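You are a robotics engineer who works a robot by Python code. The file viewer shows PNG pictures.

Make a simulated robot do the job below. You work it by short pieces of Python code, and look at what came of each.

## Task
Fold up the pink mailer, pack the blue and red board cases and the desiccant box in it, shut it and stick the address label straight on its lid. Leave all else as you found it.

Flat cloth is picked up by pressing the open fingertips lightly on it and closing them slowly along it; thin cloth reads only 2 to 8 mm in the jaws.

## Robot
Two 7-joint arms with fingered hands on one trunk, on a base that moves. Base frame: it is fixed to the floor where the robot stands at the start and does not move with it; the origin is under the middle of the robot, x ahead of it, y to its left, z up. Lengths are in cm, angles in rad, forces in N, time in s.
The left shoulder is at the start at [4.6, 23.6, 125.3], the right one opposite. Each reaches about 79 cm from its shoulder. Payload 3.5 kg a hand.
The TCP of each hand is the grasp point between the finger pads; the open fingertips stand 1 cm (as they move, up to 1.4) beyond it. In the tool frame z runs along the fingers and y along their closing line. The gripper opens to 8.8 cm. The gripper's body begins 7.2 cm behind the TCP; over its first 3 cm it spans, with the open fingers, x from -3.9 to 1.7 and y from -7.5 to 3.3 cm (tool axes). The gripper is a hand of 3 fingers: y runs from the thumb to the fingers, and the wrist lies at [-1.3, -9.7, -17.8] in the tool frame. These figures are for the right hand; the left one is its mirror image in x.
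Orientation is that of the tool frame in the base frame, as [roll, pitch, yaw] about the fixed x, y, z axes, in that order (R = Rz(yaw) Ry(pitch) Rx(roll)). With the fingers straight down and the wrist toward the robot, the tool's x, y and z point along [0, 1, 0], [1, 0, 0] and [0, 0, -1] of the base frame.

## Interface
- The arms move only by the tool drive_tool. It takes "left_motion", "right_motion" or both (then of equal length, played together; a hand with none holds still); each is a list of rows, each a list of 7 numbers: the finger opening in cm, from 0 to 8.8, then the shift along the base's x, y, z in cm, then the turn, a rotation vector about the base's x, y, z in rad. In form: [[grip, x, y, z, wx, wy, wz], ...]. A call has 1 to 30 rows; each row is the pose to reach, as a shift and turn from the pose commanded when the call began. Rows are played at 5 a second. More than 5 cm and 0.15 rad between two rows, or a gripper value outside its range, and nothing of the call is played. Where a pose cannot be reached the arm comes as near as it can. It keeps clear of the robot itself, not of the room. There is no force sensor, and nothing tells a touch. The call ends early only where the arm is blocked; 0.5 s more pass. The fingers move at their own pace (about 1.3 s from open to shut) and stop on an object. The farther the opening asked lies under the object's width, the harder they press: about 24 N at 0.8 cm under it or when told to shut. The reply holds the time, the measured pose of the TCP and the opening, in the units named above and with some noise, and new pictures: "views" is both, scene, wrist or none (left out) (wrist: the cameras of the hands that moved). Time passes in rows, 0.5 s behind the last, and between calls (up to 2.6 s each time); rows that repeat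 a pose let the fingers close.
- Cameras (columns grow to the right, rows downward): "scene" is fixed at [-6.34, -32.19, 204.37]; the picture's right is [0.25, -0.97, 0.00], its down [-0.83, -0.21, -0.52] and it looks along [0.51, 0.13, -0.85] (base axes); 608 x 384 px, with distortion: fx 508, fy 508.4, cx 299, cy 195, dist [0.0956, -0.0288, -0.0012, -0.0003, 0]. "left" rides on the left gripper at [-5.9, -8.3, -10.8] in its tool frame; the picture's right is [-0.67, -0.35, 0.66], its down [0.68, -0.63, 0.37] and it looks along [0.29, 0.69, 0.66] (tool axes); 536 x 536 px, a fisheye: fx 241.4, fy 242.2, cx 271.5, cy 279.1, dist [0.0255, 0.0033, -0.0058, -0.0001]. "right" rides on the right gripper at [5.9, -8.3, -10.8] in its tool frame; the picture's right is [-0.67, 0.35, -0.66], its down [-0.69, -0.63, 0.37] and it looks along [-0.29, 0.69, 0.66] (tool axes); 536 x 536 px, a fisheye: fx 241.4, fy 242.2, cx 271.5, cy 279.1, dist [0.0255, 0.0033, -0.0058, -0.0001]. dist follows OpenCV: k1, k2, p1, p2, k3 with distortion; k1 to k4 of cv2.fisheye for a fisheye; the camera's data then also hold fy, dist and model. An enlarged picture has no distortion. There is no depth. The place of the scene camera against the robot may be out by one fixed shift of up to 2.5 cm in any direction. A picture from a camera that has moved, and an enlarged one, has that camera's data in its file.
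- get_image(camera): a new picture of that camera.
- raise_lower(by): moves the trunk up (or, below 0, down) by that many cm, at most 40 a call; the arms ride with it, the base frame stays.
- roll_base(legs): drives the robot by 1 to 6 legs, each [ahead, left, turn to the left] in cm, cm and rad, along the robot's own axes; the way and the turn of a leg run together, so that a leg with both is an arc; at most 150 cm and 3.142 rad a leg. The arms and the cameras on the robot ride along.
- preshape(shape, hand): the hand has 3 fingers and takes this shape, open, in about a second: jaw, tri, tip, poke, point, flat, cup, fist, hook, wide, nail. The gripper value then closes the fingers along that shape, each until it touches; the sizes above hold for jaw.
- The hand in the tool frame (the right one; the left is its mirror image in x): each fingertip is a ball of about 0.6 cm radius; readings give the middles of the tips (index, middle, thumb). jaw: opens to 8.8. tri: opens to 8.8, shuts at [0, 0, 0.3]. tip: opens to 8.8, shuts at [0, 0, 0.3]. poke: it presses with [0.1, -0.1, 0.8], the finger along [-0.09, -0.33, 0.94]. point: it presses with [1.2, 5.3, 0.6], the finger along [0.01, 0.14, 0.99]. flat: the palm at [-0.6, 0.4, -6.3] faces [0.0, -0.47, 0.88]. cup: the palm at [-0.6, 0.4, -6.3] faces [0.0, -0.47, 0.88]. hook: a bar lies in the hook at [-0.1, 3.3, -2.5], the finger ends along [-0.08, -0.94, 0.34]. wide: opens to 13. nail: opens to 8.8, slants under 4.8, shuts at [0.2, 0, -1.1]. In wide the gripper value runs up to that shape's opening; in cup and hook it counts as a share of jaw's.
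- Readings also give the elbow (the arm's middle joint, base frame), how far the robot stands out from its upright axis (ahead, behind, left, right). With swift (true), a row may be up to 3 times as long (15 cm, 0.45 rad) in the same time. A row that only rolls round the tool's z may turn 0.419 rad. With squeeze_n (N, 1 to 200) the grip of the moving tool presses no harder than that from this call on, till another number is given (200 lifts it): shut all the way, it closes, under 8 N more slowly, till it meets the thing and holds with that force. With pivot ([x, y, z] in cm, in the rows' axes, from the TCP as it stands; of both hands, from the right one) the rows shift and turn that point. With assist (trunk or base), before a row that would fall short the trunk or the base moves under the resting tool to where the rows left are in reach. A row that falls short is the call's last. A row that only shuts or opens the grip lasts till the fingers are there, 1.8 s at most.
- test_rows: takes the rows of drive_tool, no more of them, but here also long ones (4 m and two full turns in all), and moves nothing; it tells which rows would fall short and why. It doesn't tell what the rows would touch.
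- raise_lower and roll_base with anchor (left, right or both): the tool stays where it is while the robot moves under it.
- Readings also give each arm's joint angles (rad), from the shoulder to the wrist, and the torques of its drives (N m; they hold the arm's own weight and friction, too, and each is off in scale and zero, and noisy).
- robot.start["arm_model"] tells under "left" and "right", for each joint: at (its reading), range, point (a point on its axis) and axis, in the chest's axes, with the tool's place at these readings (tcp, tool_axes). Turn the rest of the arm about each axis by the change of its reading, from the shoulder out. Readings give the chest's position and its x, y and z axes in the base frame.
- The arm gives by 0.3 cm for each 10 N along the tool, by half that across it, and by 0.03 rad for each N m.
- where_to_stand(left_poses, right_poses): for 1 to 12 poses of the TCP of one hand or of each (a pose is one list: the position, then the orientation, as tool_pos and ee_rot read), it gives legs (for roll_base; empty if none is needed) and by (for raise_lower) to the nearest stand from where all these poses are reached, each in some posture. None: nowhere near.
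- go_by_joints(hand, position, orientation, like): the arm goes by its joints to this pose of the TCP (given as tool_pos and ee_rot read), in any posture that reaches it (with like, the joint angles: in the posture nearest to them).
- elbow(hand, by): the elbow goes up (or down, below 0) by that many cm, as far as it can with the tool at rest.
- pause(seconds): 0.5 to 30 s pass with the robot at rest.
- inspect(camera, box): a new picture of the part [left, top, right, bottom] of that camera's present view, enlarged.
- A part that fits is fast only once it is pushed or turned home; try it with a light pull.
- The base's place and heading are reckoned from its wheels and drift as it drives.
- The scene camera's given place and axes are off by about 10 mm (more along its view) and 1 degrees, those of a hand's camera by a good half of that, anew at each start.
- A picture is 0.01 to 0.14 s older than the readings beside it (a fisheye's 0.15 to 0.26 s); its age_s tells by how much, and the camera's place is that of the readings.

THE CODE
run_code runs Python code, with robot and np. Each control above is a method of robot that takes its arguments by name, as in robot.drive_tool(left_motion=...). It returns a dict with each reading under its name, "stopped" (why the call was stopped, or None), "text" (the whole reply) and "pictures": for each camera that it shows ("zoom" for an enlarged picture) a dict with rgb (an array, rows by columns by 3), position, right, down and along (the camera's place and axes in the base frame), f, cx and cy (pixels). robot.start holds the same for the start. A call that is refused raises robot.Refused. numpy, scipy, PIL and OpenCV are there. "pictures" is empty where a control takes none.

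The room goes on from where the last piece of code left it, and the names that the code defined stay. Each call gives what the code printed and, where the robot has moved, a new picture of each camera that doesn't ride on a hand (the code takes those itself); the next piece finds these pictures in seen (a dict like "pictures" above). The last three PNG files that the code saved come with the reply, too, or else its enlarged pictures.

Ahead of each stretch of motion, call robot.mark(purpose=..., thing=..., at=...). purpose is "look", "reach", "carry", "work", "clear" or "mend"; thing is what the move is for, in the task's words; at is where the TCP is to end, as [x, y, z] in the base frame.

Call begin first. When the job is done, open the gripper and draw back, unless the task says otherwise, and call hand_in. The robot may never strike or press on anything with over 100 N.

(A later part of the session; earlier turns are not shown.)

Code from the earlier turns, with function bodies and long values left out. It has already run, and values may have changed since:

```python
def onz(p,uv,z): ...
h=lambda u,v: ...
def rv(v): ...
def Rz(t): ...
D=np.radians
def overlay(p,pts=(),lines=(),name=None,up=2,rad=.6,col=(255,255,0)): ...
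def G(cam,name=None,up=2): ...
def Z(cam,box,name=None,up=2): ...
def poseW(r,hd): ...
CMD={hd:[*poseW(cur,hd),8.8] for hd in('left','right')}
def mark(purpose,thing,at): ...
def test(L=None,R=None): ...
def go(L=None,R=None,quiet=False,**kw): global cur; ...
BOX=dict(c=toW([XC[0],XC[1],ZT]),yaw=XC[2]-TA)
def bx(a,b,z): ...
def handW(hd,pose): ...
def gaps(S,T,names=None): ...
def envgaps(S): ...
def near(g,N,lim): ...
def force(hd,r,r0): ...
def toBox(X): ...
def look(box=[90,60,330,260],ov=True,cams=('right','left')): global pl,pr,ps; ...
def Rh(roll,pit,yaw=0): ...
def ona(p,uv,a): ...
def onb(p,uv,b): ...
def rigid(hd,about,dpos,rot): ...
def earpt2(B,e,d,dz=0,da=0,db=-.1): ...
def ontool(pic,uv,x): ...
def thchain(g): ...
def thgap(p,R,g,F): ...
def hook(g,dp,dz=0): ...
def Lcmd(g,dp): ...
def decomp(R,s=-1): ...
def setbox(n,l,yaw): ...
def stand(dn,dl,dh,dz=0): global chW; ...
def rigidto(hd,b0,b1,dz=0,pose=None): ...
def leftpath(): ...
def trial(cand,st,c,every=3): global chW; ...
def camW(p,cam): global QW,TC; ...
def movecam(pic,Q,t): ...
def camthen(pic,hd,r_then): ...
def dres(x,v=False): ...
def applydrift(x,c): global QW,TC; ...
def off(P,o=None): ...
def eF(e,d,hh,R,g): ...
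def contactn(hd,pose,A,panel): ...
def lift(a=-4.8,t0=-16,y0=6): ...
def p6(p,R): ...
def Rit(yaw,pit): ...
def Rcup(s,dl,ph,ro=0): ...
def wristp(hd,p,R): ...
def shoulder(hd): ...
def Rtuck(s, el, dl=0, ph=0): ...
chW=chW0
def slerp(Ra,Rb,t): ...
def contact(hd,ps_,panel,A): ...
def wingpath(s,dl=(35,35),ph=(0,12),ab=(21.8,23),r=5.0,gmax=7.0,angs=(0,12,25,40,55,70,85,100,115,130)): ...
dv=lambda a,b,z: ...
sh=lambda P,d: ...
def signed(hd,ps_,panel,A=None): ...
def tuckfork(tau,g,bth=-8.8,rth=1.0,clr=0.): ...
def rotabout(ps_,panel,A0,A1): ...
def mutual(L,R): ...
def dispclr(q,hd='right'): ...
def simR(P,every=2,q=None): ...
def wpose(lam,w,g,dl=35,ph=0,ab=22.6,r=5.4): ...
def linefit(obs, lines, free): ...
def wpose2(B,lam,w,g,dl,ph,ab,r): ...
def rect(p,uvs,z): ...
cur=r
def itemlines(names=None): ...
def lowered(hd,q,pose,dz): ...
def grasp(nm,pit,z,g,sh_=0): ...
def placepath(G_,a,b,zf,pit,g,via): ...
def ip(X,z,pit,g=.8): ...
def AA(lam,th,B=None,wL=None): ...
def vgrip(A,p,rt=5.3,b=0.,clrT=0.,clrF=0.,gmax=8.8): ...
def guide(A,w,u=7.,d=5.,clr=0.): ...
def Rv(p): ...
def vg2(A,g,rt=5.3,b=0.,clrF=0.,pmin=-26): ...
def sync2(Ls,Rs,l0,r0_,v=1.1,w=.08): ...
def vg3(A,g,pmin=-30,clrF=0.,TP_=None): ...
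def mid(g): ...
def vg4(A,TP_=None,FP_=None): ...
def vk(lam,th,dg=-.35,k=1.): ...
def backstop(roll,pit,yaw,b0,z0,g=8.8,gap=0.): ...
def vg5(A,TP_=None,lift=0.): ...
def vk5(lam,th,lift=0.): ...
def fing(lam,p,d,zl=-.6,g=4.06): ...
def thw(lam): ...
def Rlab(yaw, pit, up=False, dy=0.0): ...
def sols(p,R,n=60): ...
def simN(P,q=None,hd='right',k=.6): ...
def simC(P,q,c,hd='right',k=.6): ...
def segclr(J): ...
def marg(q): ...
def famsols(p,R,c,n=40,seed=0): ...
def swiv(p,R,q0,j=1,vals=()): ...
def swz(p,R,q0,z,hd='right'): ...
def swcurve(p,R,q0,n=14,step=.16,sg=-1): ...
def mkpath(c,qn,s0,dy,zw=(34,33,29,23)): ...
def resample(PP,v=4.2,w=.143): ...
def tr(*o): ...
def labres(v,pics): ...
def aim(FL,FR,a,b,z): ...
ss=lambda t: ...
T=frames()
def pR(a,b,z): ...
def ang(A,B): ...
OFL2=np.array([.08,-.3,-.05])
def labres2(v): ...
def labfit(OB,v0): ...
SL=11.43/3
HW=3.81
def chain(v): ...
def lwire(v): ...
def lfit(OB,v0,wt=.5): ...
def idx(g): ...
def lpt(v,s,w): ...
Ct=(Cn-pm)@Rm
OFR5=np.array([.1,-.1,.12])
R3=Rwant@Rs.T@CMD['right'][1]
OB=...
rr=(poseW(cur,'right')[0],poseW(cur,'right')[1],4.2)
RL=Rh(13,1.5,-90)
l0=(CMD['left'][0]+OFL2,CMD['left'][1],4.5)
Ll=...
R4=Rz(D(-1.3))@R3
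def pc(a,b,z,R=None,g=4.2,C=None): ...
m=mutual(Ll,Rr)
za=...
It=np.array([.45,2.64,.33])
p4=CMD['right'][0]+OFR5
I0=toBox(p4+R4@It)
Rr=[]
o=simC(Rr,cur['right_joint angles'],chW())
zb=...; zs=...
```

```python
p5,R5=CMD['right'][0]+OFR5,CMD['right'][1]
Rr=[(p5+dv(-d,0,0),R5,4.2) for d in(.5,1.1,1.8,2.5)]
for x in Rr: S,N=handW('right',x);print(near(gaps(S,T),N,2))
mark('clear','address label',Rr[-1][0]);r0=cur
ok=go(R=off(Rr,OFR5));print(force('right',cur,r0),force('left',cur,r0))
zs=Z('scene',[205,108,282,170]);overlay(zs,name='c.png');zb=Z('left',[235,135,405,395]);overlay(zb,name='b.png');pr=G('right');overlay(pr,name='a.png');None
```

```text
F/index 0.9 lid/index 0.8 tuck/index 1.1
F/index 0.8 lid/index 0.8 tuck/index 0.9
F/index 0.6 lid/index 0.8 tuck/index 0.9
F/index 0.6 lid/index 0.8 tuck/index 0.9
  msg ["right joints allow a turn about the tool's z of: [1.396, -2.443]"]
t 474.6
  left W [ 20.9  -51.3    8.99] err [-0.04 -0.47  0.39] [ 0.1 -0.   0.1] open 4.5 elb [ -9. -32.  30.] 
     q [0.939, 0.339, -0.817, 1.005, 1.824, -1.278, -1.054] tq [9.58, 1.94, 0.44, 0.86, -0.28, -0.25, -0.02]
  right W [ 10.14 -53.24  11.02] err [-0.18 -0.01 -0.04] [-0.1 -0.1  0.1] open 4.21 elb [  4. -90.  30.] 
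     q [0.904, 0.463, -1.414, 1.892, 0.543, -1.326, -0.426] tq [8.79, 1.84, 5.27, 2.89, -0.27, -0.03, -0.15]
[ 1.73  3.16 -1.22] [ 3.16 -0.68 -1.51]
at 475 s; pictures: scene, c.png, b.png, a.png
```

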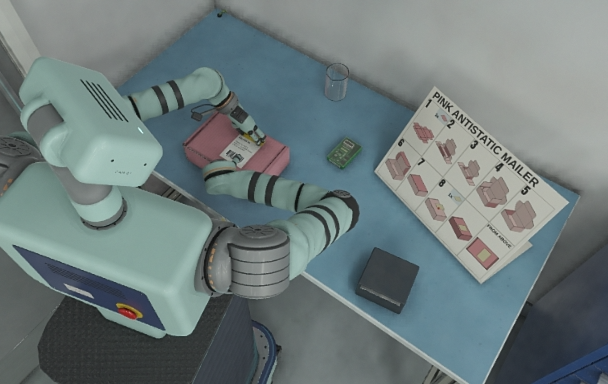

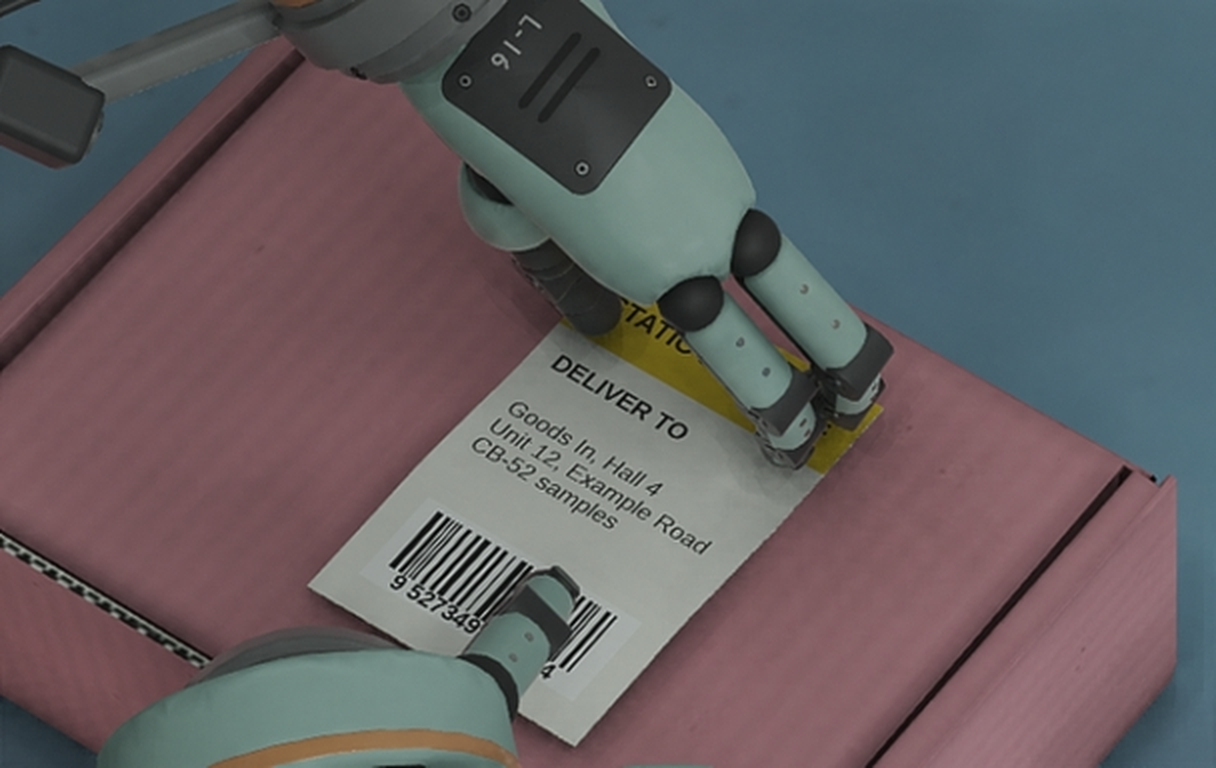

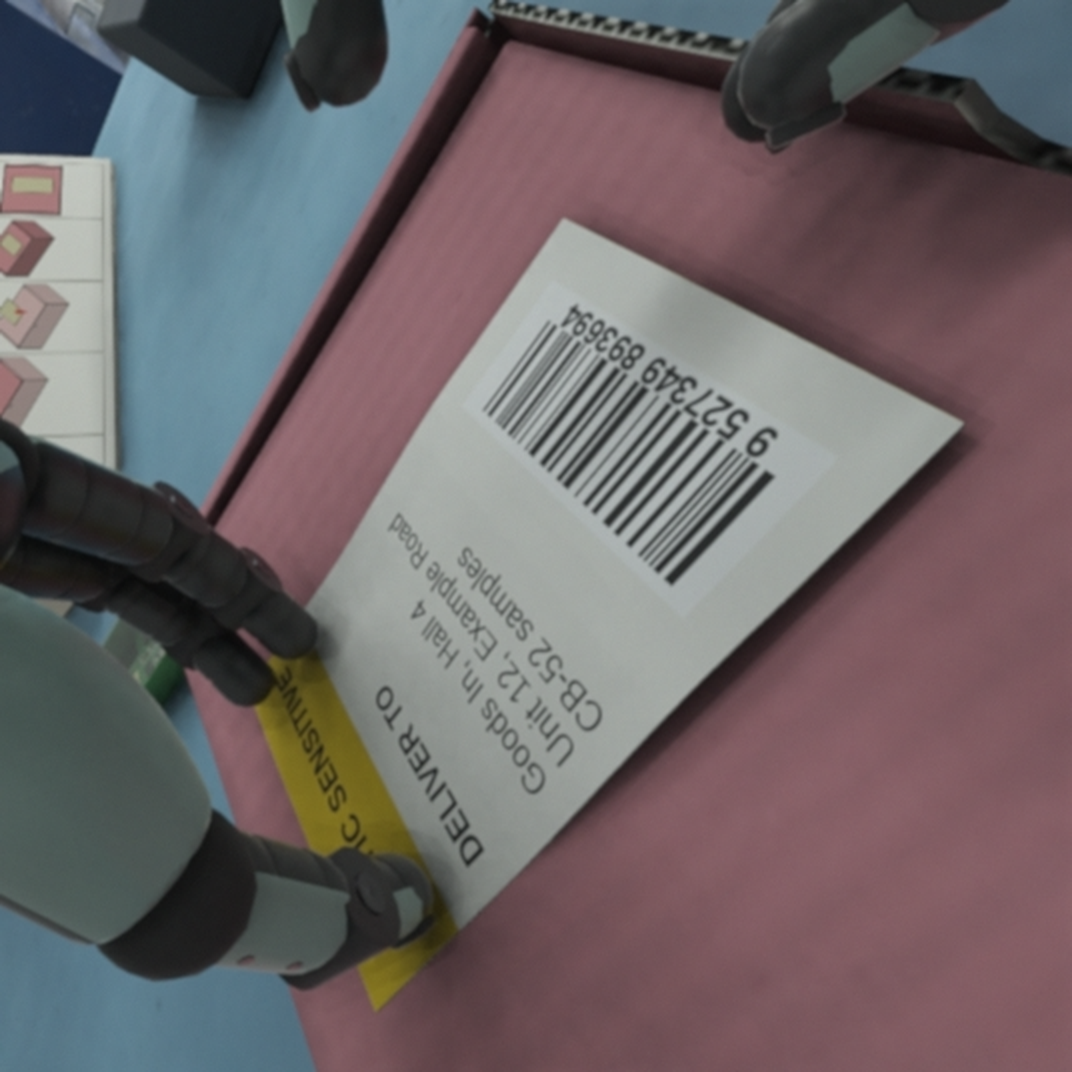

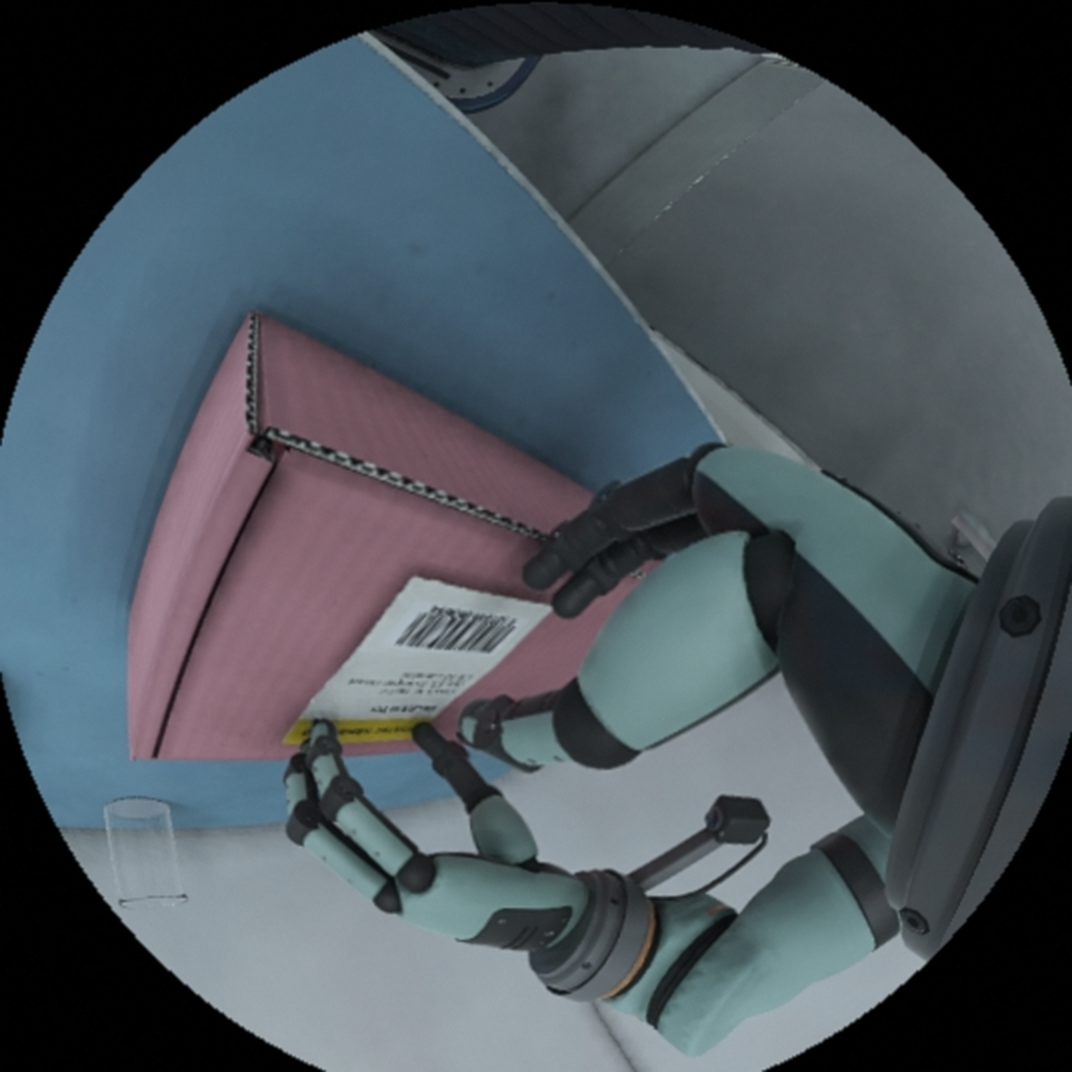

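```python
def fwall(b,z,gap):
    x=(bx(-9.3,b,z)-R5@It,R5,4.2)
    for it in range(4):
        S,N=handW('right',x);x=(x[0]-dv(gap-gaps(S,T,['F'])['F'].min(),0,0),R5,4.2)
    return x
xb=fwall(-7.5,5.6,.15);p6_=CMD['right'][0]+OFR5
Rr=[(p6_+dv(-1.6,-1.2,.1),R5,4.2),(p6_+dv(-3.2,-2.8,-.3),R5,4.2),(xb[0]+dv(-1.5,.6,1.6),R5,4.2),(xb[0]+dv(-.9,0,.2),R5,4.2),xb]
for x in Rr: S,N=handW('right',x);print(toBox(x[0]).round(1),near(gaps(S,T),N,1.5),near(envgaps(S),N,3))
Ll=[(bx(3.9,-2.1,z),RL,4.5) for z in(8.55,8.55,9.0,9.5,10.2)]
print([mutual([(bx(a,-2.1,8.7),RL,4.5)],[xb]) for a in(0,-4,-5.2)])
if test(L=off(Ll,OFL2),R=off(Rr,OFR5)):
    mark('reach','pink mailer (steady its front wall)',xb[0]);r0=cur
    ok=go(L=off(Ll,OFL2),R=off(Rr,OFR5));rfree=cur
    zs=Z('scene',[205,108,282,180]);overlay(zs,name='c.png');zb=Z('left',[245,145,405,395]);overlay(zb,name='b.png');pr=G('right');overlay(pr,name='a.png')
```

```text
[-8.3 -5.3 11.3] F/index 0.9 lid/index 1.3 tuck/index 1.3 
[-9.9 -6.9 10.9]  
[-10.   -8.3   9.4]  
[-9.4 -8.9  8. ] F/middle 1.0 tuck/middle 1.4 
[-8.5 -8.9  7.8] F/middle 0.1 lid/middle 0.9 tuck/middle 0.5 mR/thumb 1.4 iR/thumb 1.4 
[array([6.5]), array([4.2]), array([3.2])]
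test 5 ['every row is in reach']
  msg ["left joints allow a turn about the tool's z of: [0.698, -2.094]", "right joints allow a turn about the tool's z of: [1.222, -2.618]"]
t 476.1
  left W [ 20.97 -51.2   10.11] err [ 0.04 -0.37 -0.14] [-0.2  0.2 -0.1] open 4.43 elb [ -9. -32.  31.] 
     q [0.944, 0.36, -0.812, 1.044, 1.836, -1.297, -1.019] tq [15.76, 1.99, 4.01, 2.91, 0.36, 0.23, -0.02]
  right W [  8.89 -57.91   7.67] err [0.2  0.12 0.02] [-0.1  0.1 -0.1] open 4.21 elb [  3. -94.  28.] 
     q [0.806, 0.571, -1.471, 1.963, 0.394, -1.262, -0.403] tq [8.58, 2.1, 5.13, 2.86, -0.33, -0.13, -0.19]
at 476 s; pictures: scene, c.png, b.png, a.png
```

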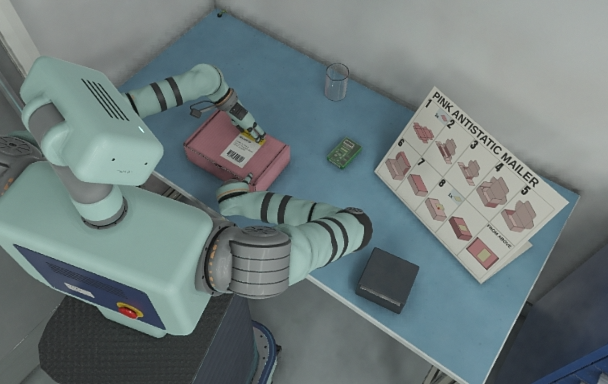

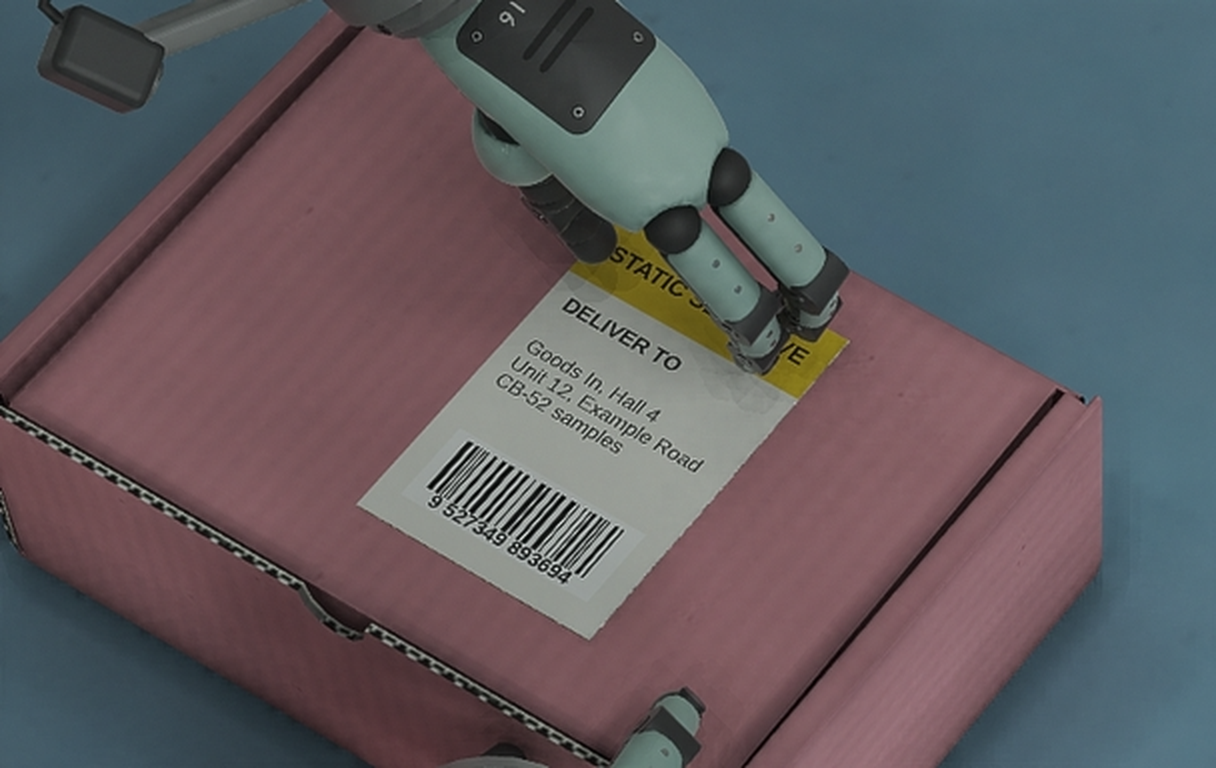

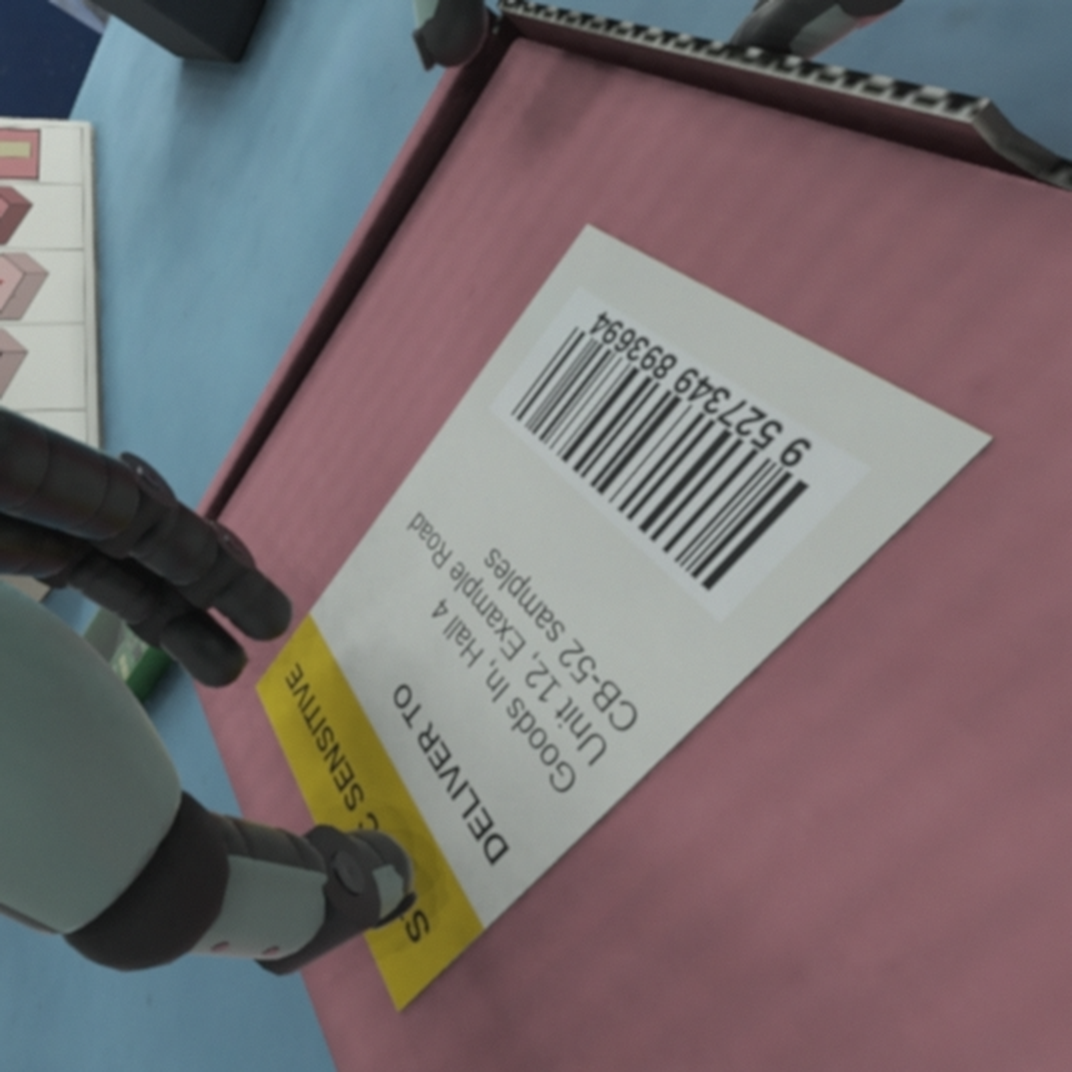

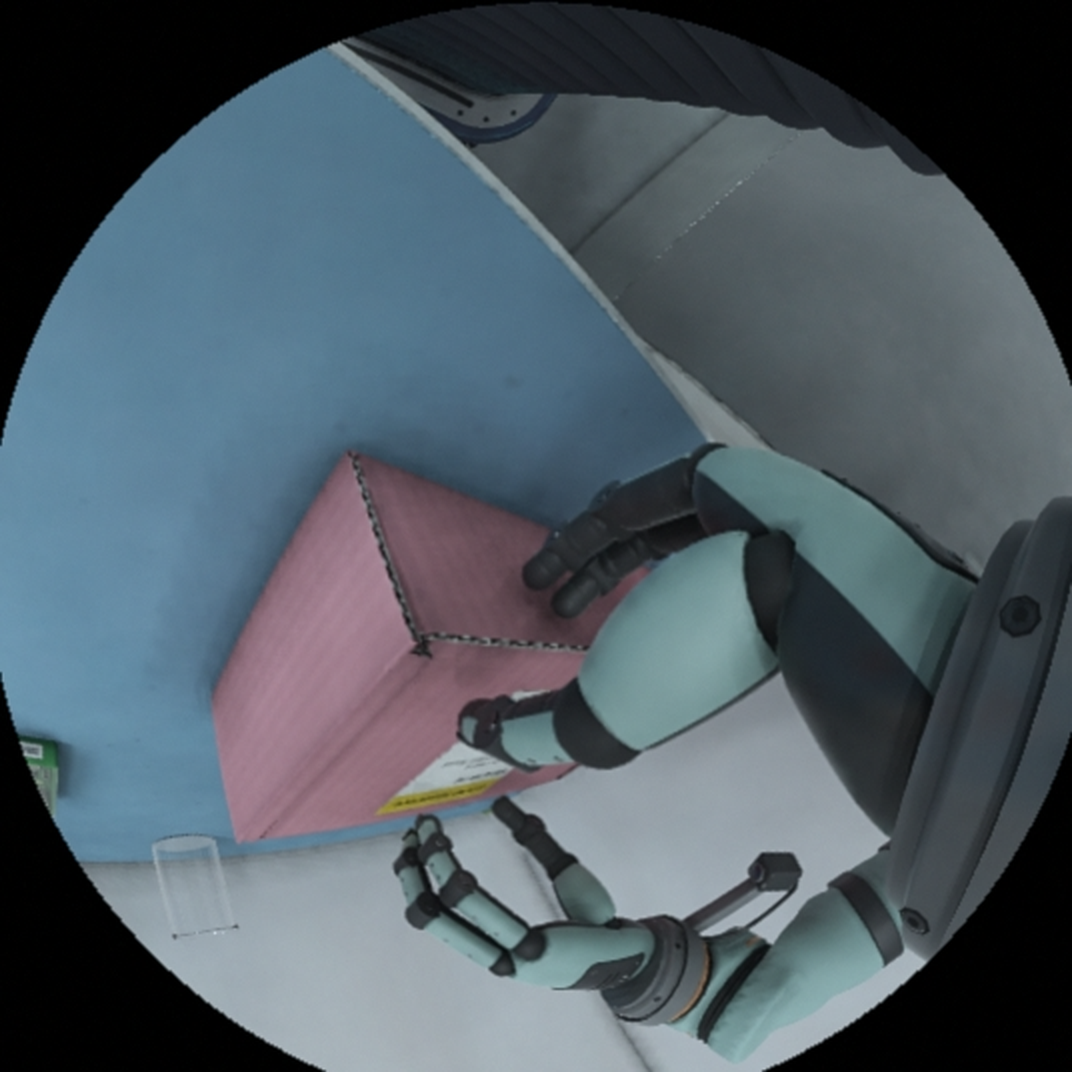

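```python
zl_=lambda a:7.93-(7.6-a)*.028
def onlid(p,uv):
    X=onz(p,h(*uv),7.7)
    for i in range(3): X=onz(p,h(*uv),zl_(toBox(X)[0]))
    return toBox(X)
P_={k:onlid(zs,u) for k,u in dict(NL=(356,504),NR=(593,640),FR=(849,341),lidBR=(1058,389),back=(850,269),lidR=(748,762),lidFL=(12,403),lidL=(345,47)).items()}
for k,v in P_.items(): print(k,v.round(2))
hd_=lambda a,b:round(float(np.degrees(np.arctan2(*(P_[b]-P_[a])[[1,0]]))),1)
print('label side',hd_('NR','FR'),'near',hd_('NR','NL')-90,'| lid right',hd_('lidR','lidBR'),'left',hd_('lidFL','lidL'),'back',hd_('lidBR','back')-90)
cL=(P_['NL']+P_['FR'])/2;print('centre',cL)
def lp(a,z): return (bx(a,cL[1]+.05,z),RL,4.5)
Ll=[];
for a in(cL[0]+.2,cL[0]-3.7):
    zc=8.55-(3.9-a)*.028
    Ll+=[lp(a+1.6,10.2),lp(a+.2,9.8),lp(a,zc+.6),lp(a,zc+.25),lp(a,zc),lp(a,zc),lp(a,zc),lp(a,zc+.6),lp(a-.1,9.9)]
Ll=Ll[:-2]
print(mutual(Ll,[xb]).min())
if test(L=off(Ll,OFL2)):
    mark('work','address label (press down)',Ll[-1][0]);r0=cur
    ok=go(L=off(Ll,OFL2));print(force('left',cur,r0))
    zs=Z('scene',[190,100,295,205]);overlay(zs,name='c.png');pl=G('left');overlay(pl,name='b.png');pr=G('right');overlay(pr,name='a.png')
```

```text
NL [-5.4   1.59  7.57]
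NR [-5.28 -6.14  7.57]
FR [ 6.07 -5.95  7.89]
lidBR [  7.91 -11.45   7.94]
back [ 8.01 -4.56  7.94]
lidR [ -6.   -11.66   7.55]
lidFL [-7.99 11.16  7.49]
lidL [ 6.34 11.47  7.89]
label side 0.9 near 0.9000000000000057 | lid right 0.8 left 1.2 back -0.7999999999999972
centre [ 0.34 -2.18  7.73]
4.5
test 16 ['every row is in reach']
  msg ["left joints allow a turn about the tool's z of: [3.665, -1.92]"]
t 479.4
  left W [ 13.56 -51.5    8.83] err [-0.12 -0.5   0.43] [0.1 0.2 0.1] open 4.54 elb [-14. -27.  29.] 
     q [0.78, 0.524, -0.888, 1.443, 1.719, -1.21, -0.838] tq [8.3, 3.79, 0.51, -0.15, -0.77, -0.4, -0.08]
  right W [  8.95 -57.82   7.92] err [0.26 0.2  0.27] [-0.2  0.1  0. ] open 4.21 elb [  3. -94.  29.] 
     q [0.806, 0.569, -1.473, 1.957, 0.394, -1.255, -0.405] tq [8.5, 1.93, 4.75, 2.83, -0.26, 0.03, -0.18]
[ 2.13 -1.83 13.27]
at 479 s; pictures: scene, c.png, b.png, a.png
```

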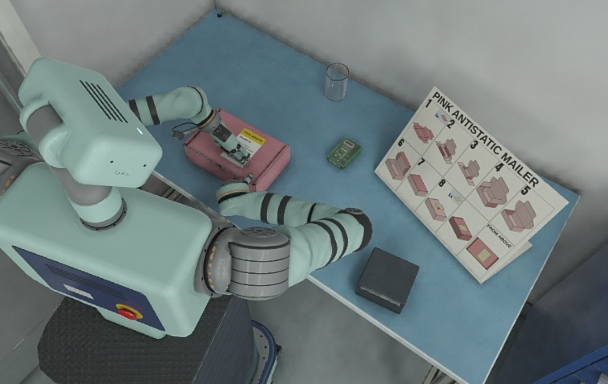

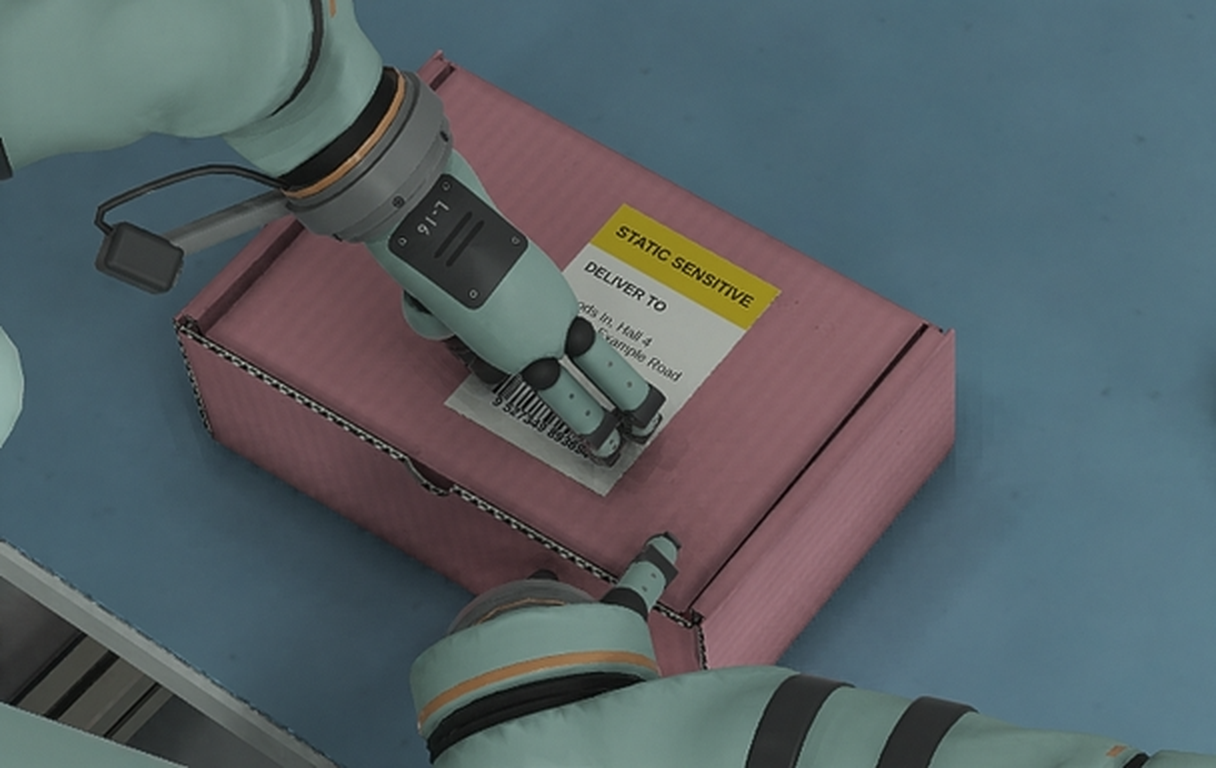

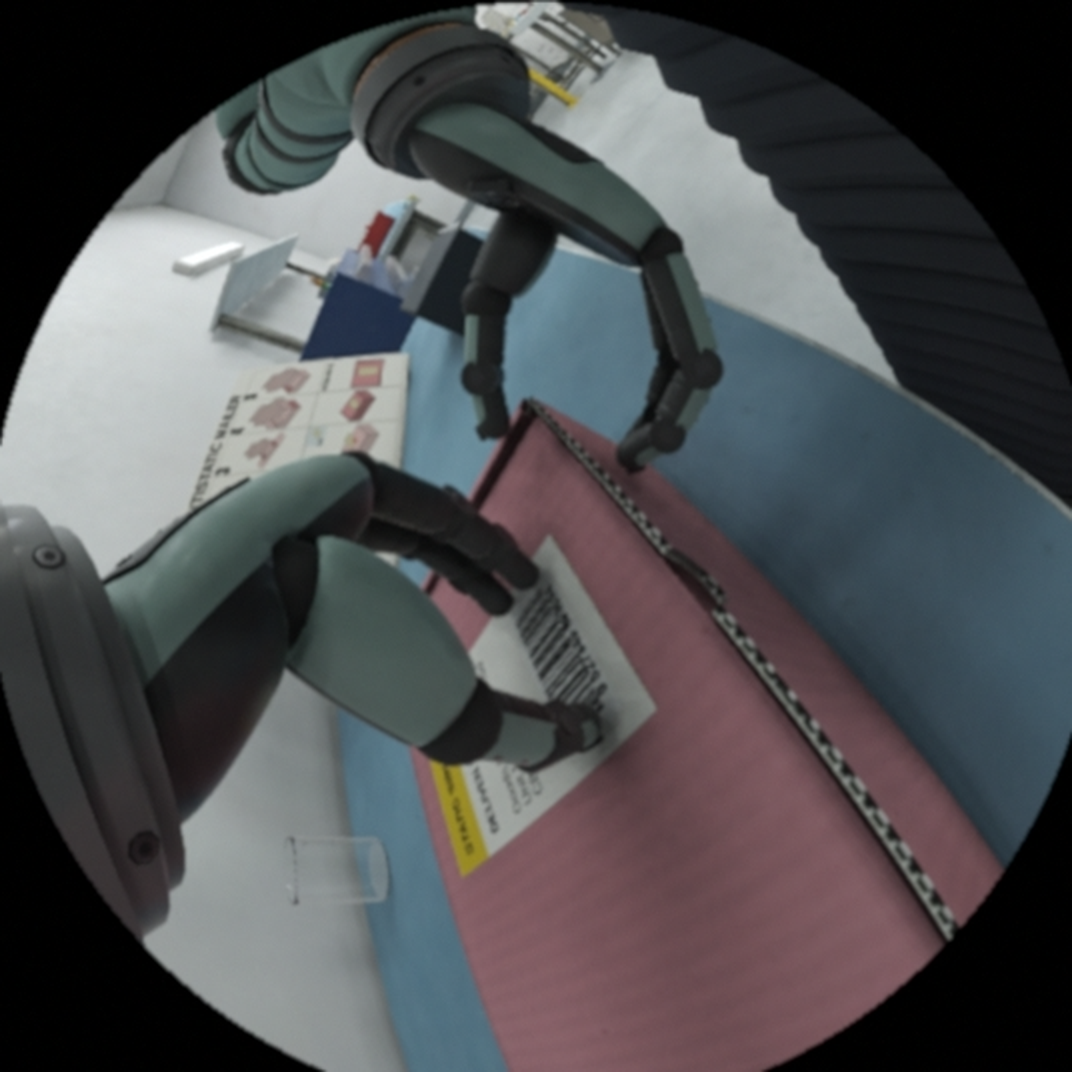

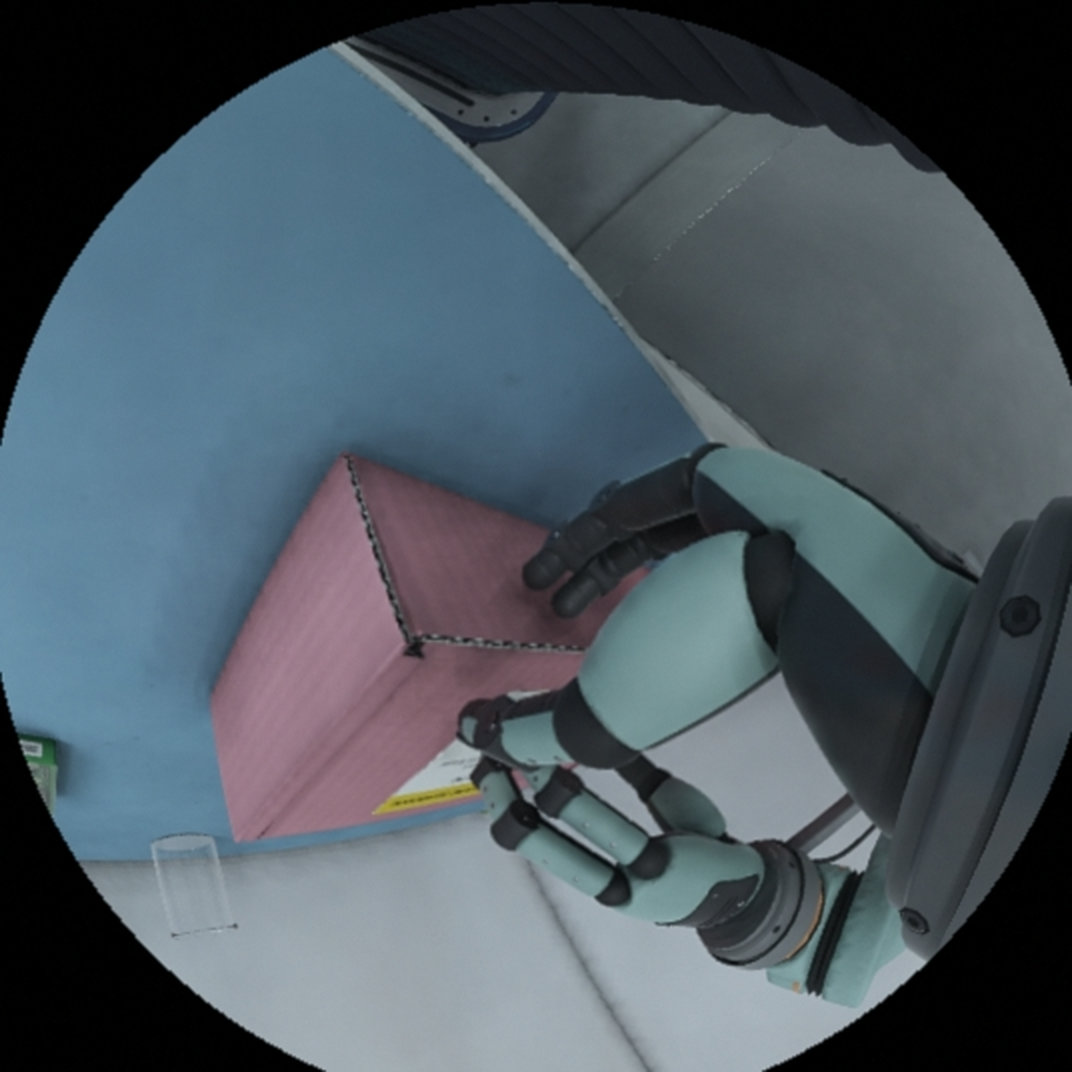

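```python
import inspect as _ins
print(CMD)
print(cur('left')[0] if callable(cur) else None)
p=Z('scene',[190,100,295,205])
```

```text
{'left': [array([ 13.67, -51.  ,   8.4 ]), array([[ 0.97,  0.01,  0.23],
       [ 0.02, -1.  , -0.02],
       [ 0.22,  0.03, -0.97]]), 4.5], 'right': [array([  8.69, -58.03,   7.65]), array([[-0.09, -0.42,  0.9 ],
       [-0.76,  0.61,  0.21],
       [-0.64, -0.67, -0.38]]), 4.2]}
None
at 479 s; pictures: 1001_zoom.png
```

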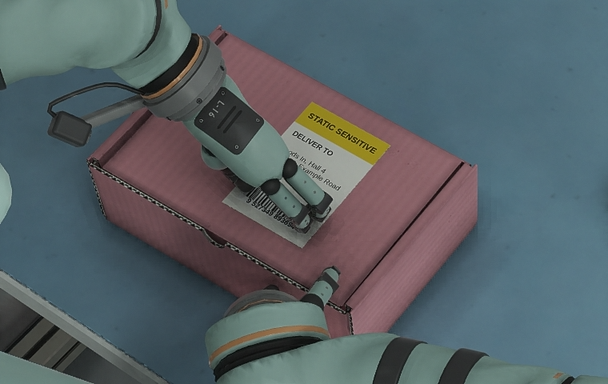

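```python
look(box=[205,108,282,180],ov=False)
print(cur['text'])
print(cL, BOX, OFL2, OFR5)
```

```text
time_s: 479.4
left_tool_pos: [70.41, 4.82, 88.83]
left_ee_rot: [3.118, -0.224, -0.355]
left_opening: 4.54
left_shape: jaw
left_fingertips: [[-0.5, 2.92, 0.3], [0.88, 2.82, 0.37], [0.11, -2.91, 0.36]]
left_joint angles: [0.78, 0.524, -0.888, 1.443, 1.719, -1.21, -0.838]
left_joint torques: [8.3, 3.79, 0.51, -0.15, -0.77, -0.4, -0.08]
left_elbow: [53.66, 37.77, 108.62]
right_tool_pos: [63.8, 0.63, 87.92]
right_ee_rot: [-2.092, 0.694, -2.071]
right_opening: 4.21
right_shape: jaw
right_fingertips: [[0.41, 2.64, 0.34], [-0.94, 2.69, 0.25], [0.0, -2.78, 0.24]]
right_joint angles: [0.806, 0.569, -1.473, 1.957, 0.394, -1.255, -0.405]
right_joint torques: [8.5, 1.93, 4.75, 2.83, -0.26, 0.03, -0.18]
right_elbow: [44.95, -30.99, 108.65]
left joints allow a turn about the tool's z of: [3.665, -1.92]
trunk travel left (down, up): [-34.1, 11.4]
robot x, y, heading: [24.45, 6.94, -0.116]
stands out: [51.2, 25.6, 41.7, 40.9]
chest position: [22.82, 6.91, 126.68]
chest axes: [[0.9927, -0.1146, -0.0361], [0.1147, 0.9934, 0.0001], [0.0359, -0.0042, 0.9993]]
[ 0.34 -2.18  7.73] {'c': array([ 17.08, -49.1 ,   0.  ]), 'yaw': np.float64(0.019136314571970223), 'pitch': 0, 'roll': 0} [ 0.08 -0.3  -0.05] [ 0.1  -0.1   0.12]
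at 479 s; pictures: r.png, s.png, l.png
```

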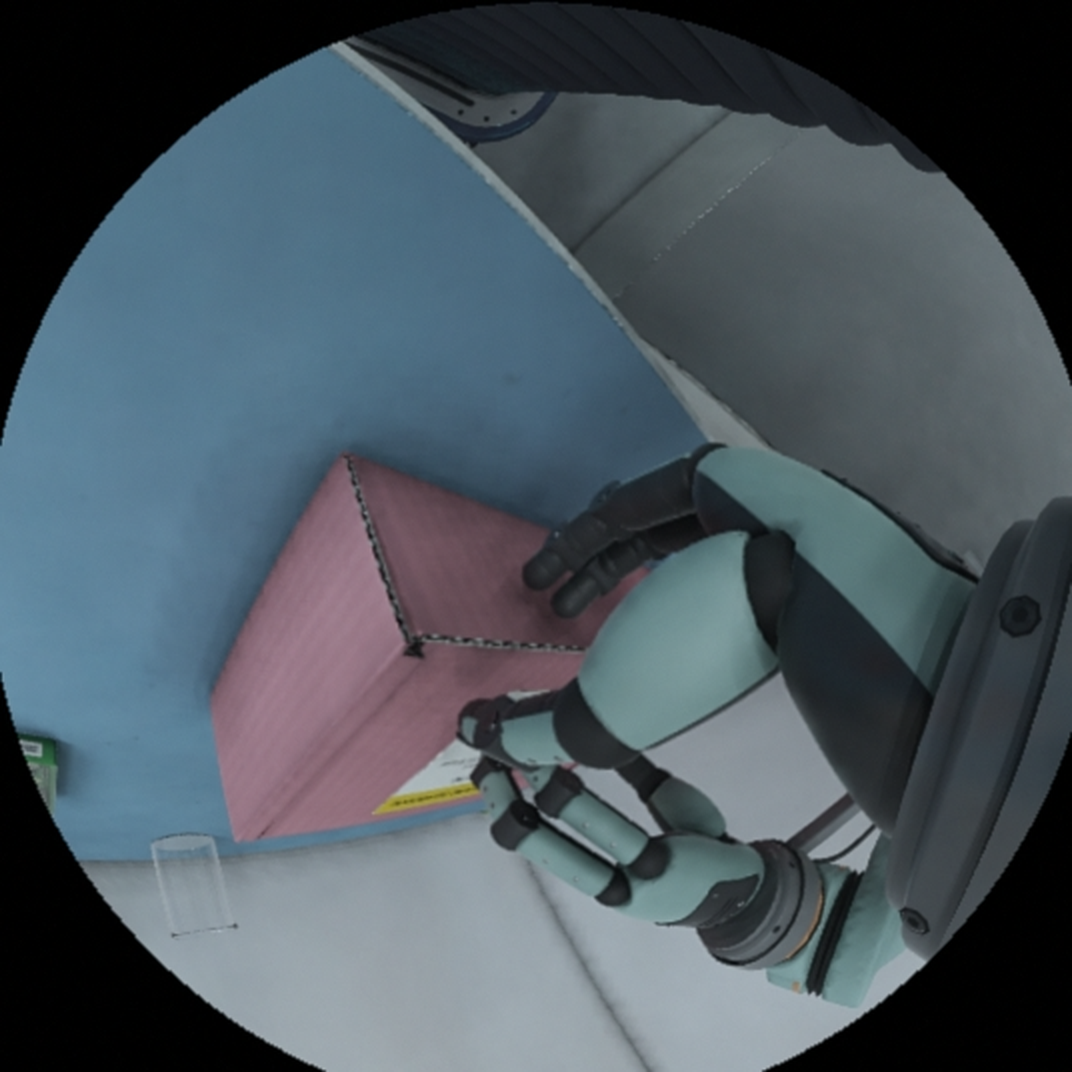

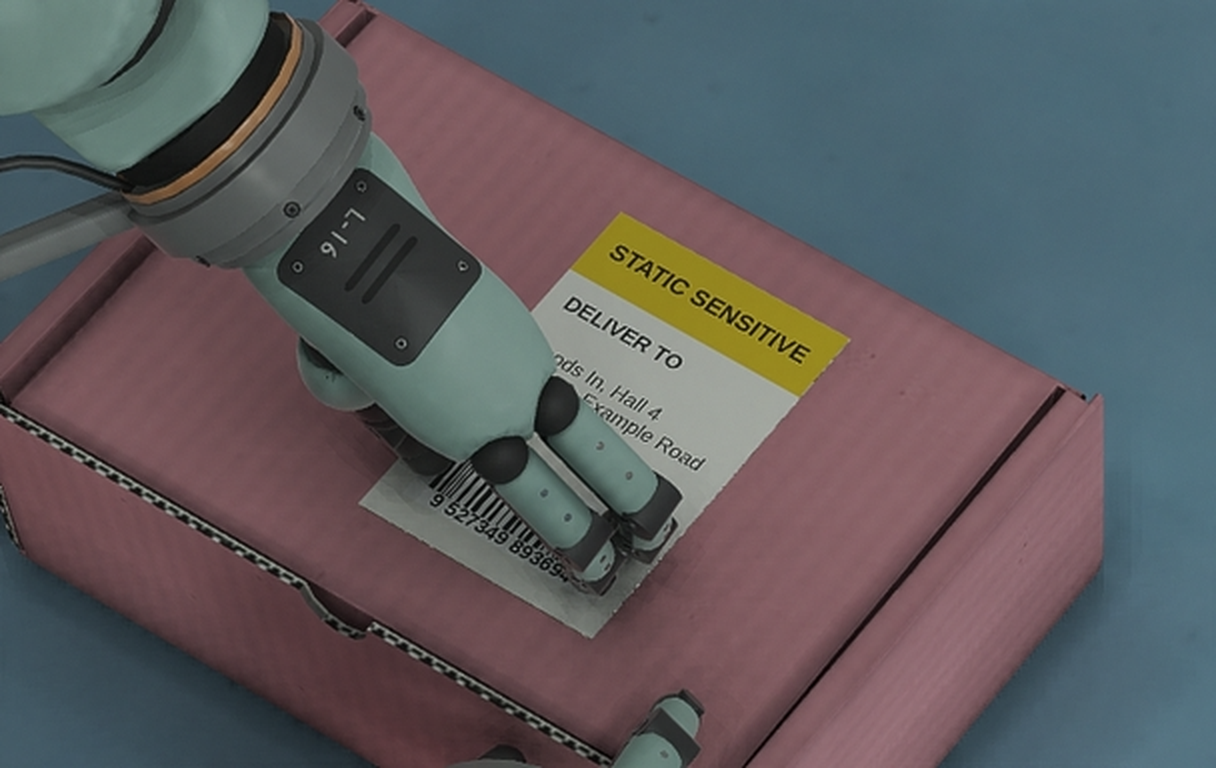

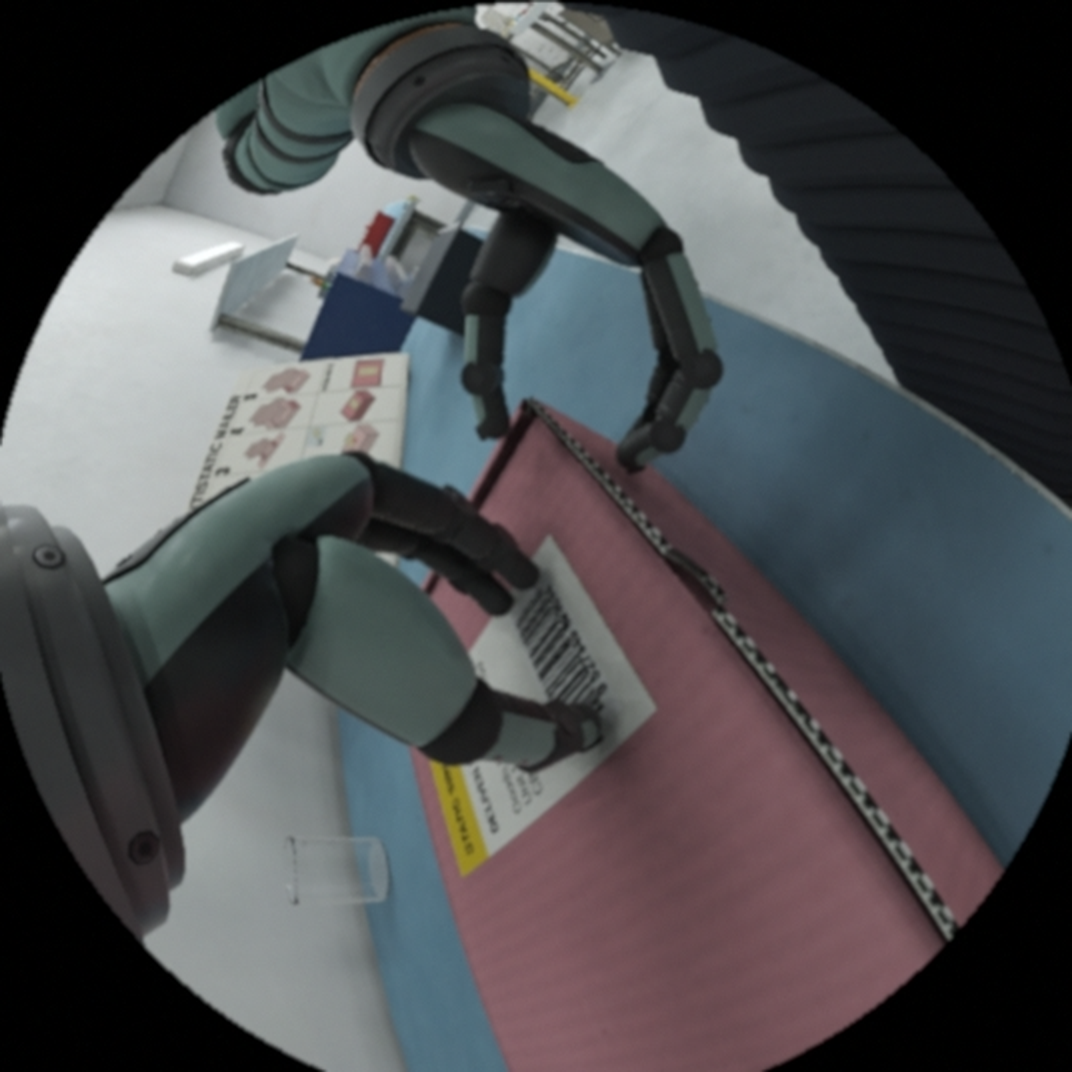

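```python
zc=lambda a,d: 8.95-(3.9-a)*.028-d
a0=cL[0]-3.7
P=[lp(a0+.1,9.2),lp(a0+1.6,9.9),lp(0.6,10.1),lp(3.2,10.0),lp(4.6,9.5),lp(4.9,9.0),lp(4.9,zc(4.9,.22)),lp(4.4,zc(4.4,.22)),lp(3.7,zc(3.7,.22))]
print(test(L=off(P,OFL2)))
pA=Z('scene',[205,108,282,180])
mark('work','address label',P[-1][0])
go(L=off(P[:4],OFL2)+off(P[4:],OFL2))
r_sw1=cur
look(box=[205,108,282,180],ov=False)
```

```text
test 9 ['every row is in reach']
True
  msg ["left joints allow a turn about the tool's z of: [0.524, -2.094]"]
t 481.7
  left W [ 20.96 -51.4    9.07] err [ 0.22 -0.53  0.3 ] [-0.   0.2 -0.1] open 4.46 elb [ -9. -32.  31.] 
     q [0.942, 0.347, -0.834, 1.011, 1.838, -1.264, -1.058] tq [12.75, 1.62, 2.87, 2.28, 0.18, -0.25, 0.02]
  right W [  9.02 -57.98   7.89] err [0.33 0.05 0.24] [-0.1  0.1 -0.1] open 4.21 elb [  3. -94.  28.] 
     q [0.805, 0.571, -1.473, 1.962, 0.393, -1.26, -0.403] tq [7.65, 2.58, 4.79, 2.85, -0.3, -0.05, -0.15]
at 482 s; pictures: scene, r.png, s.png, l.png
```

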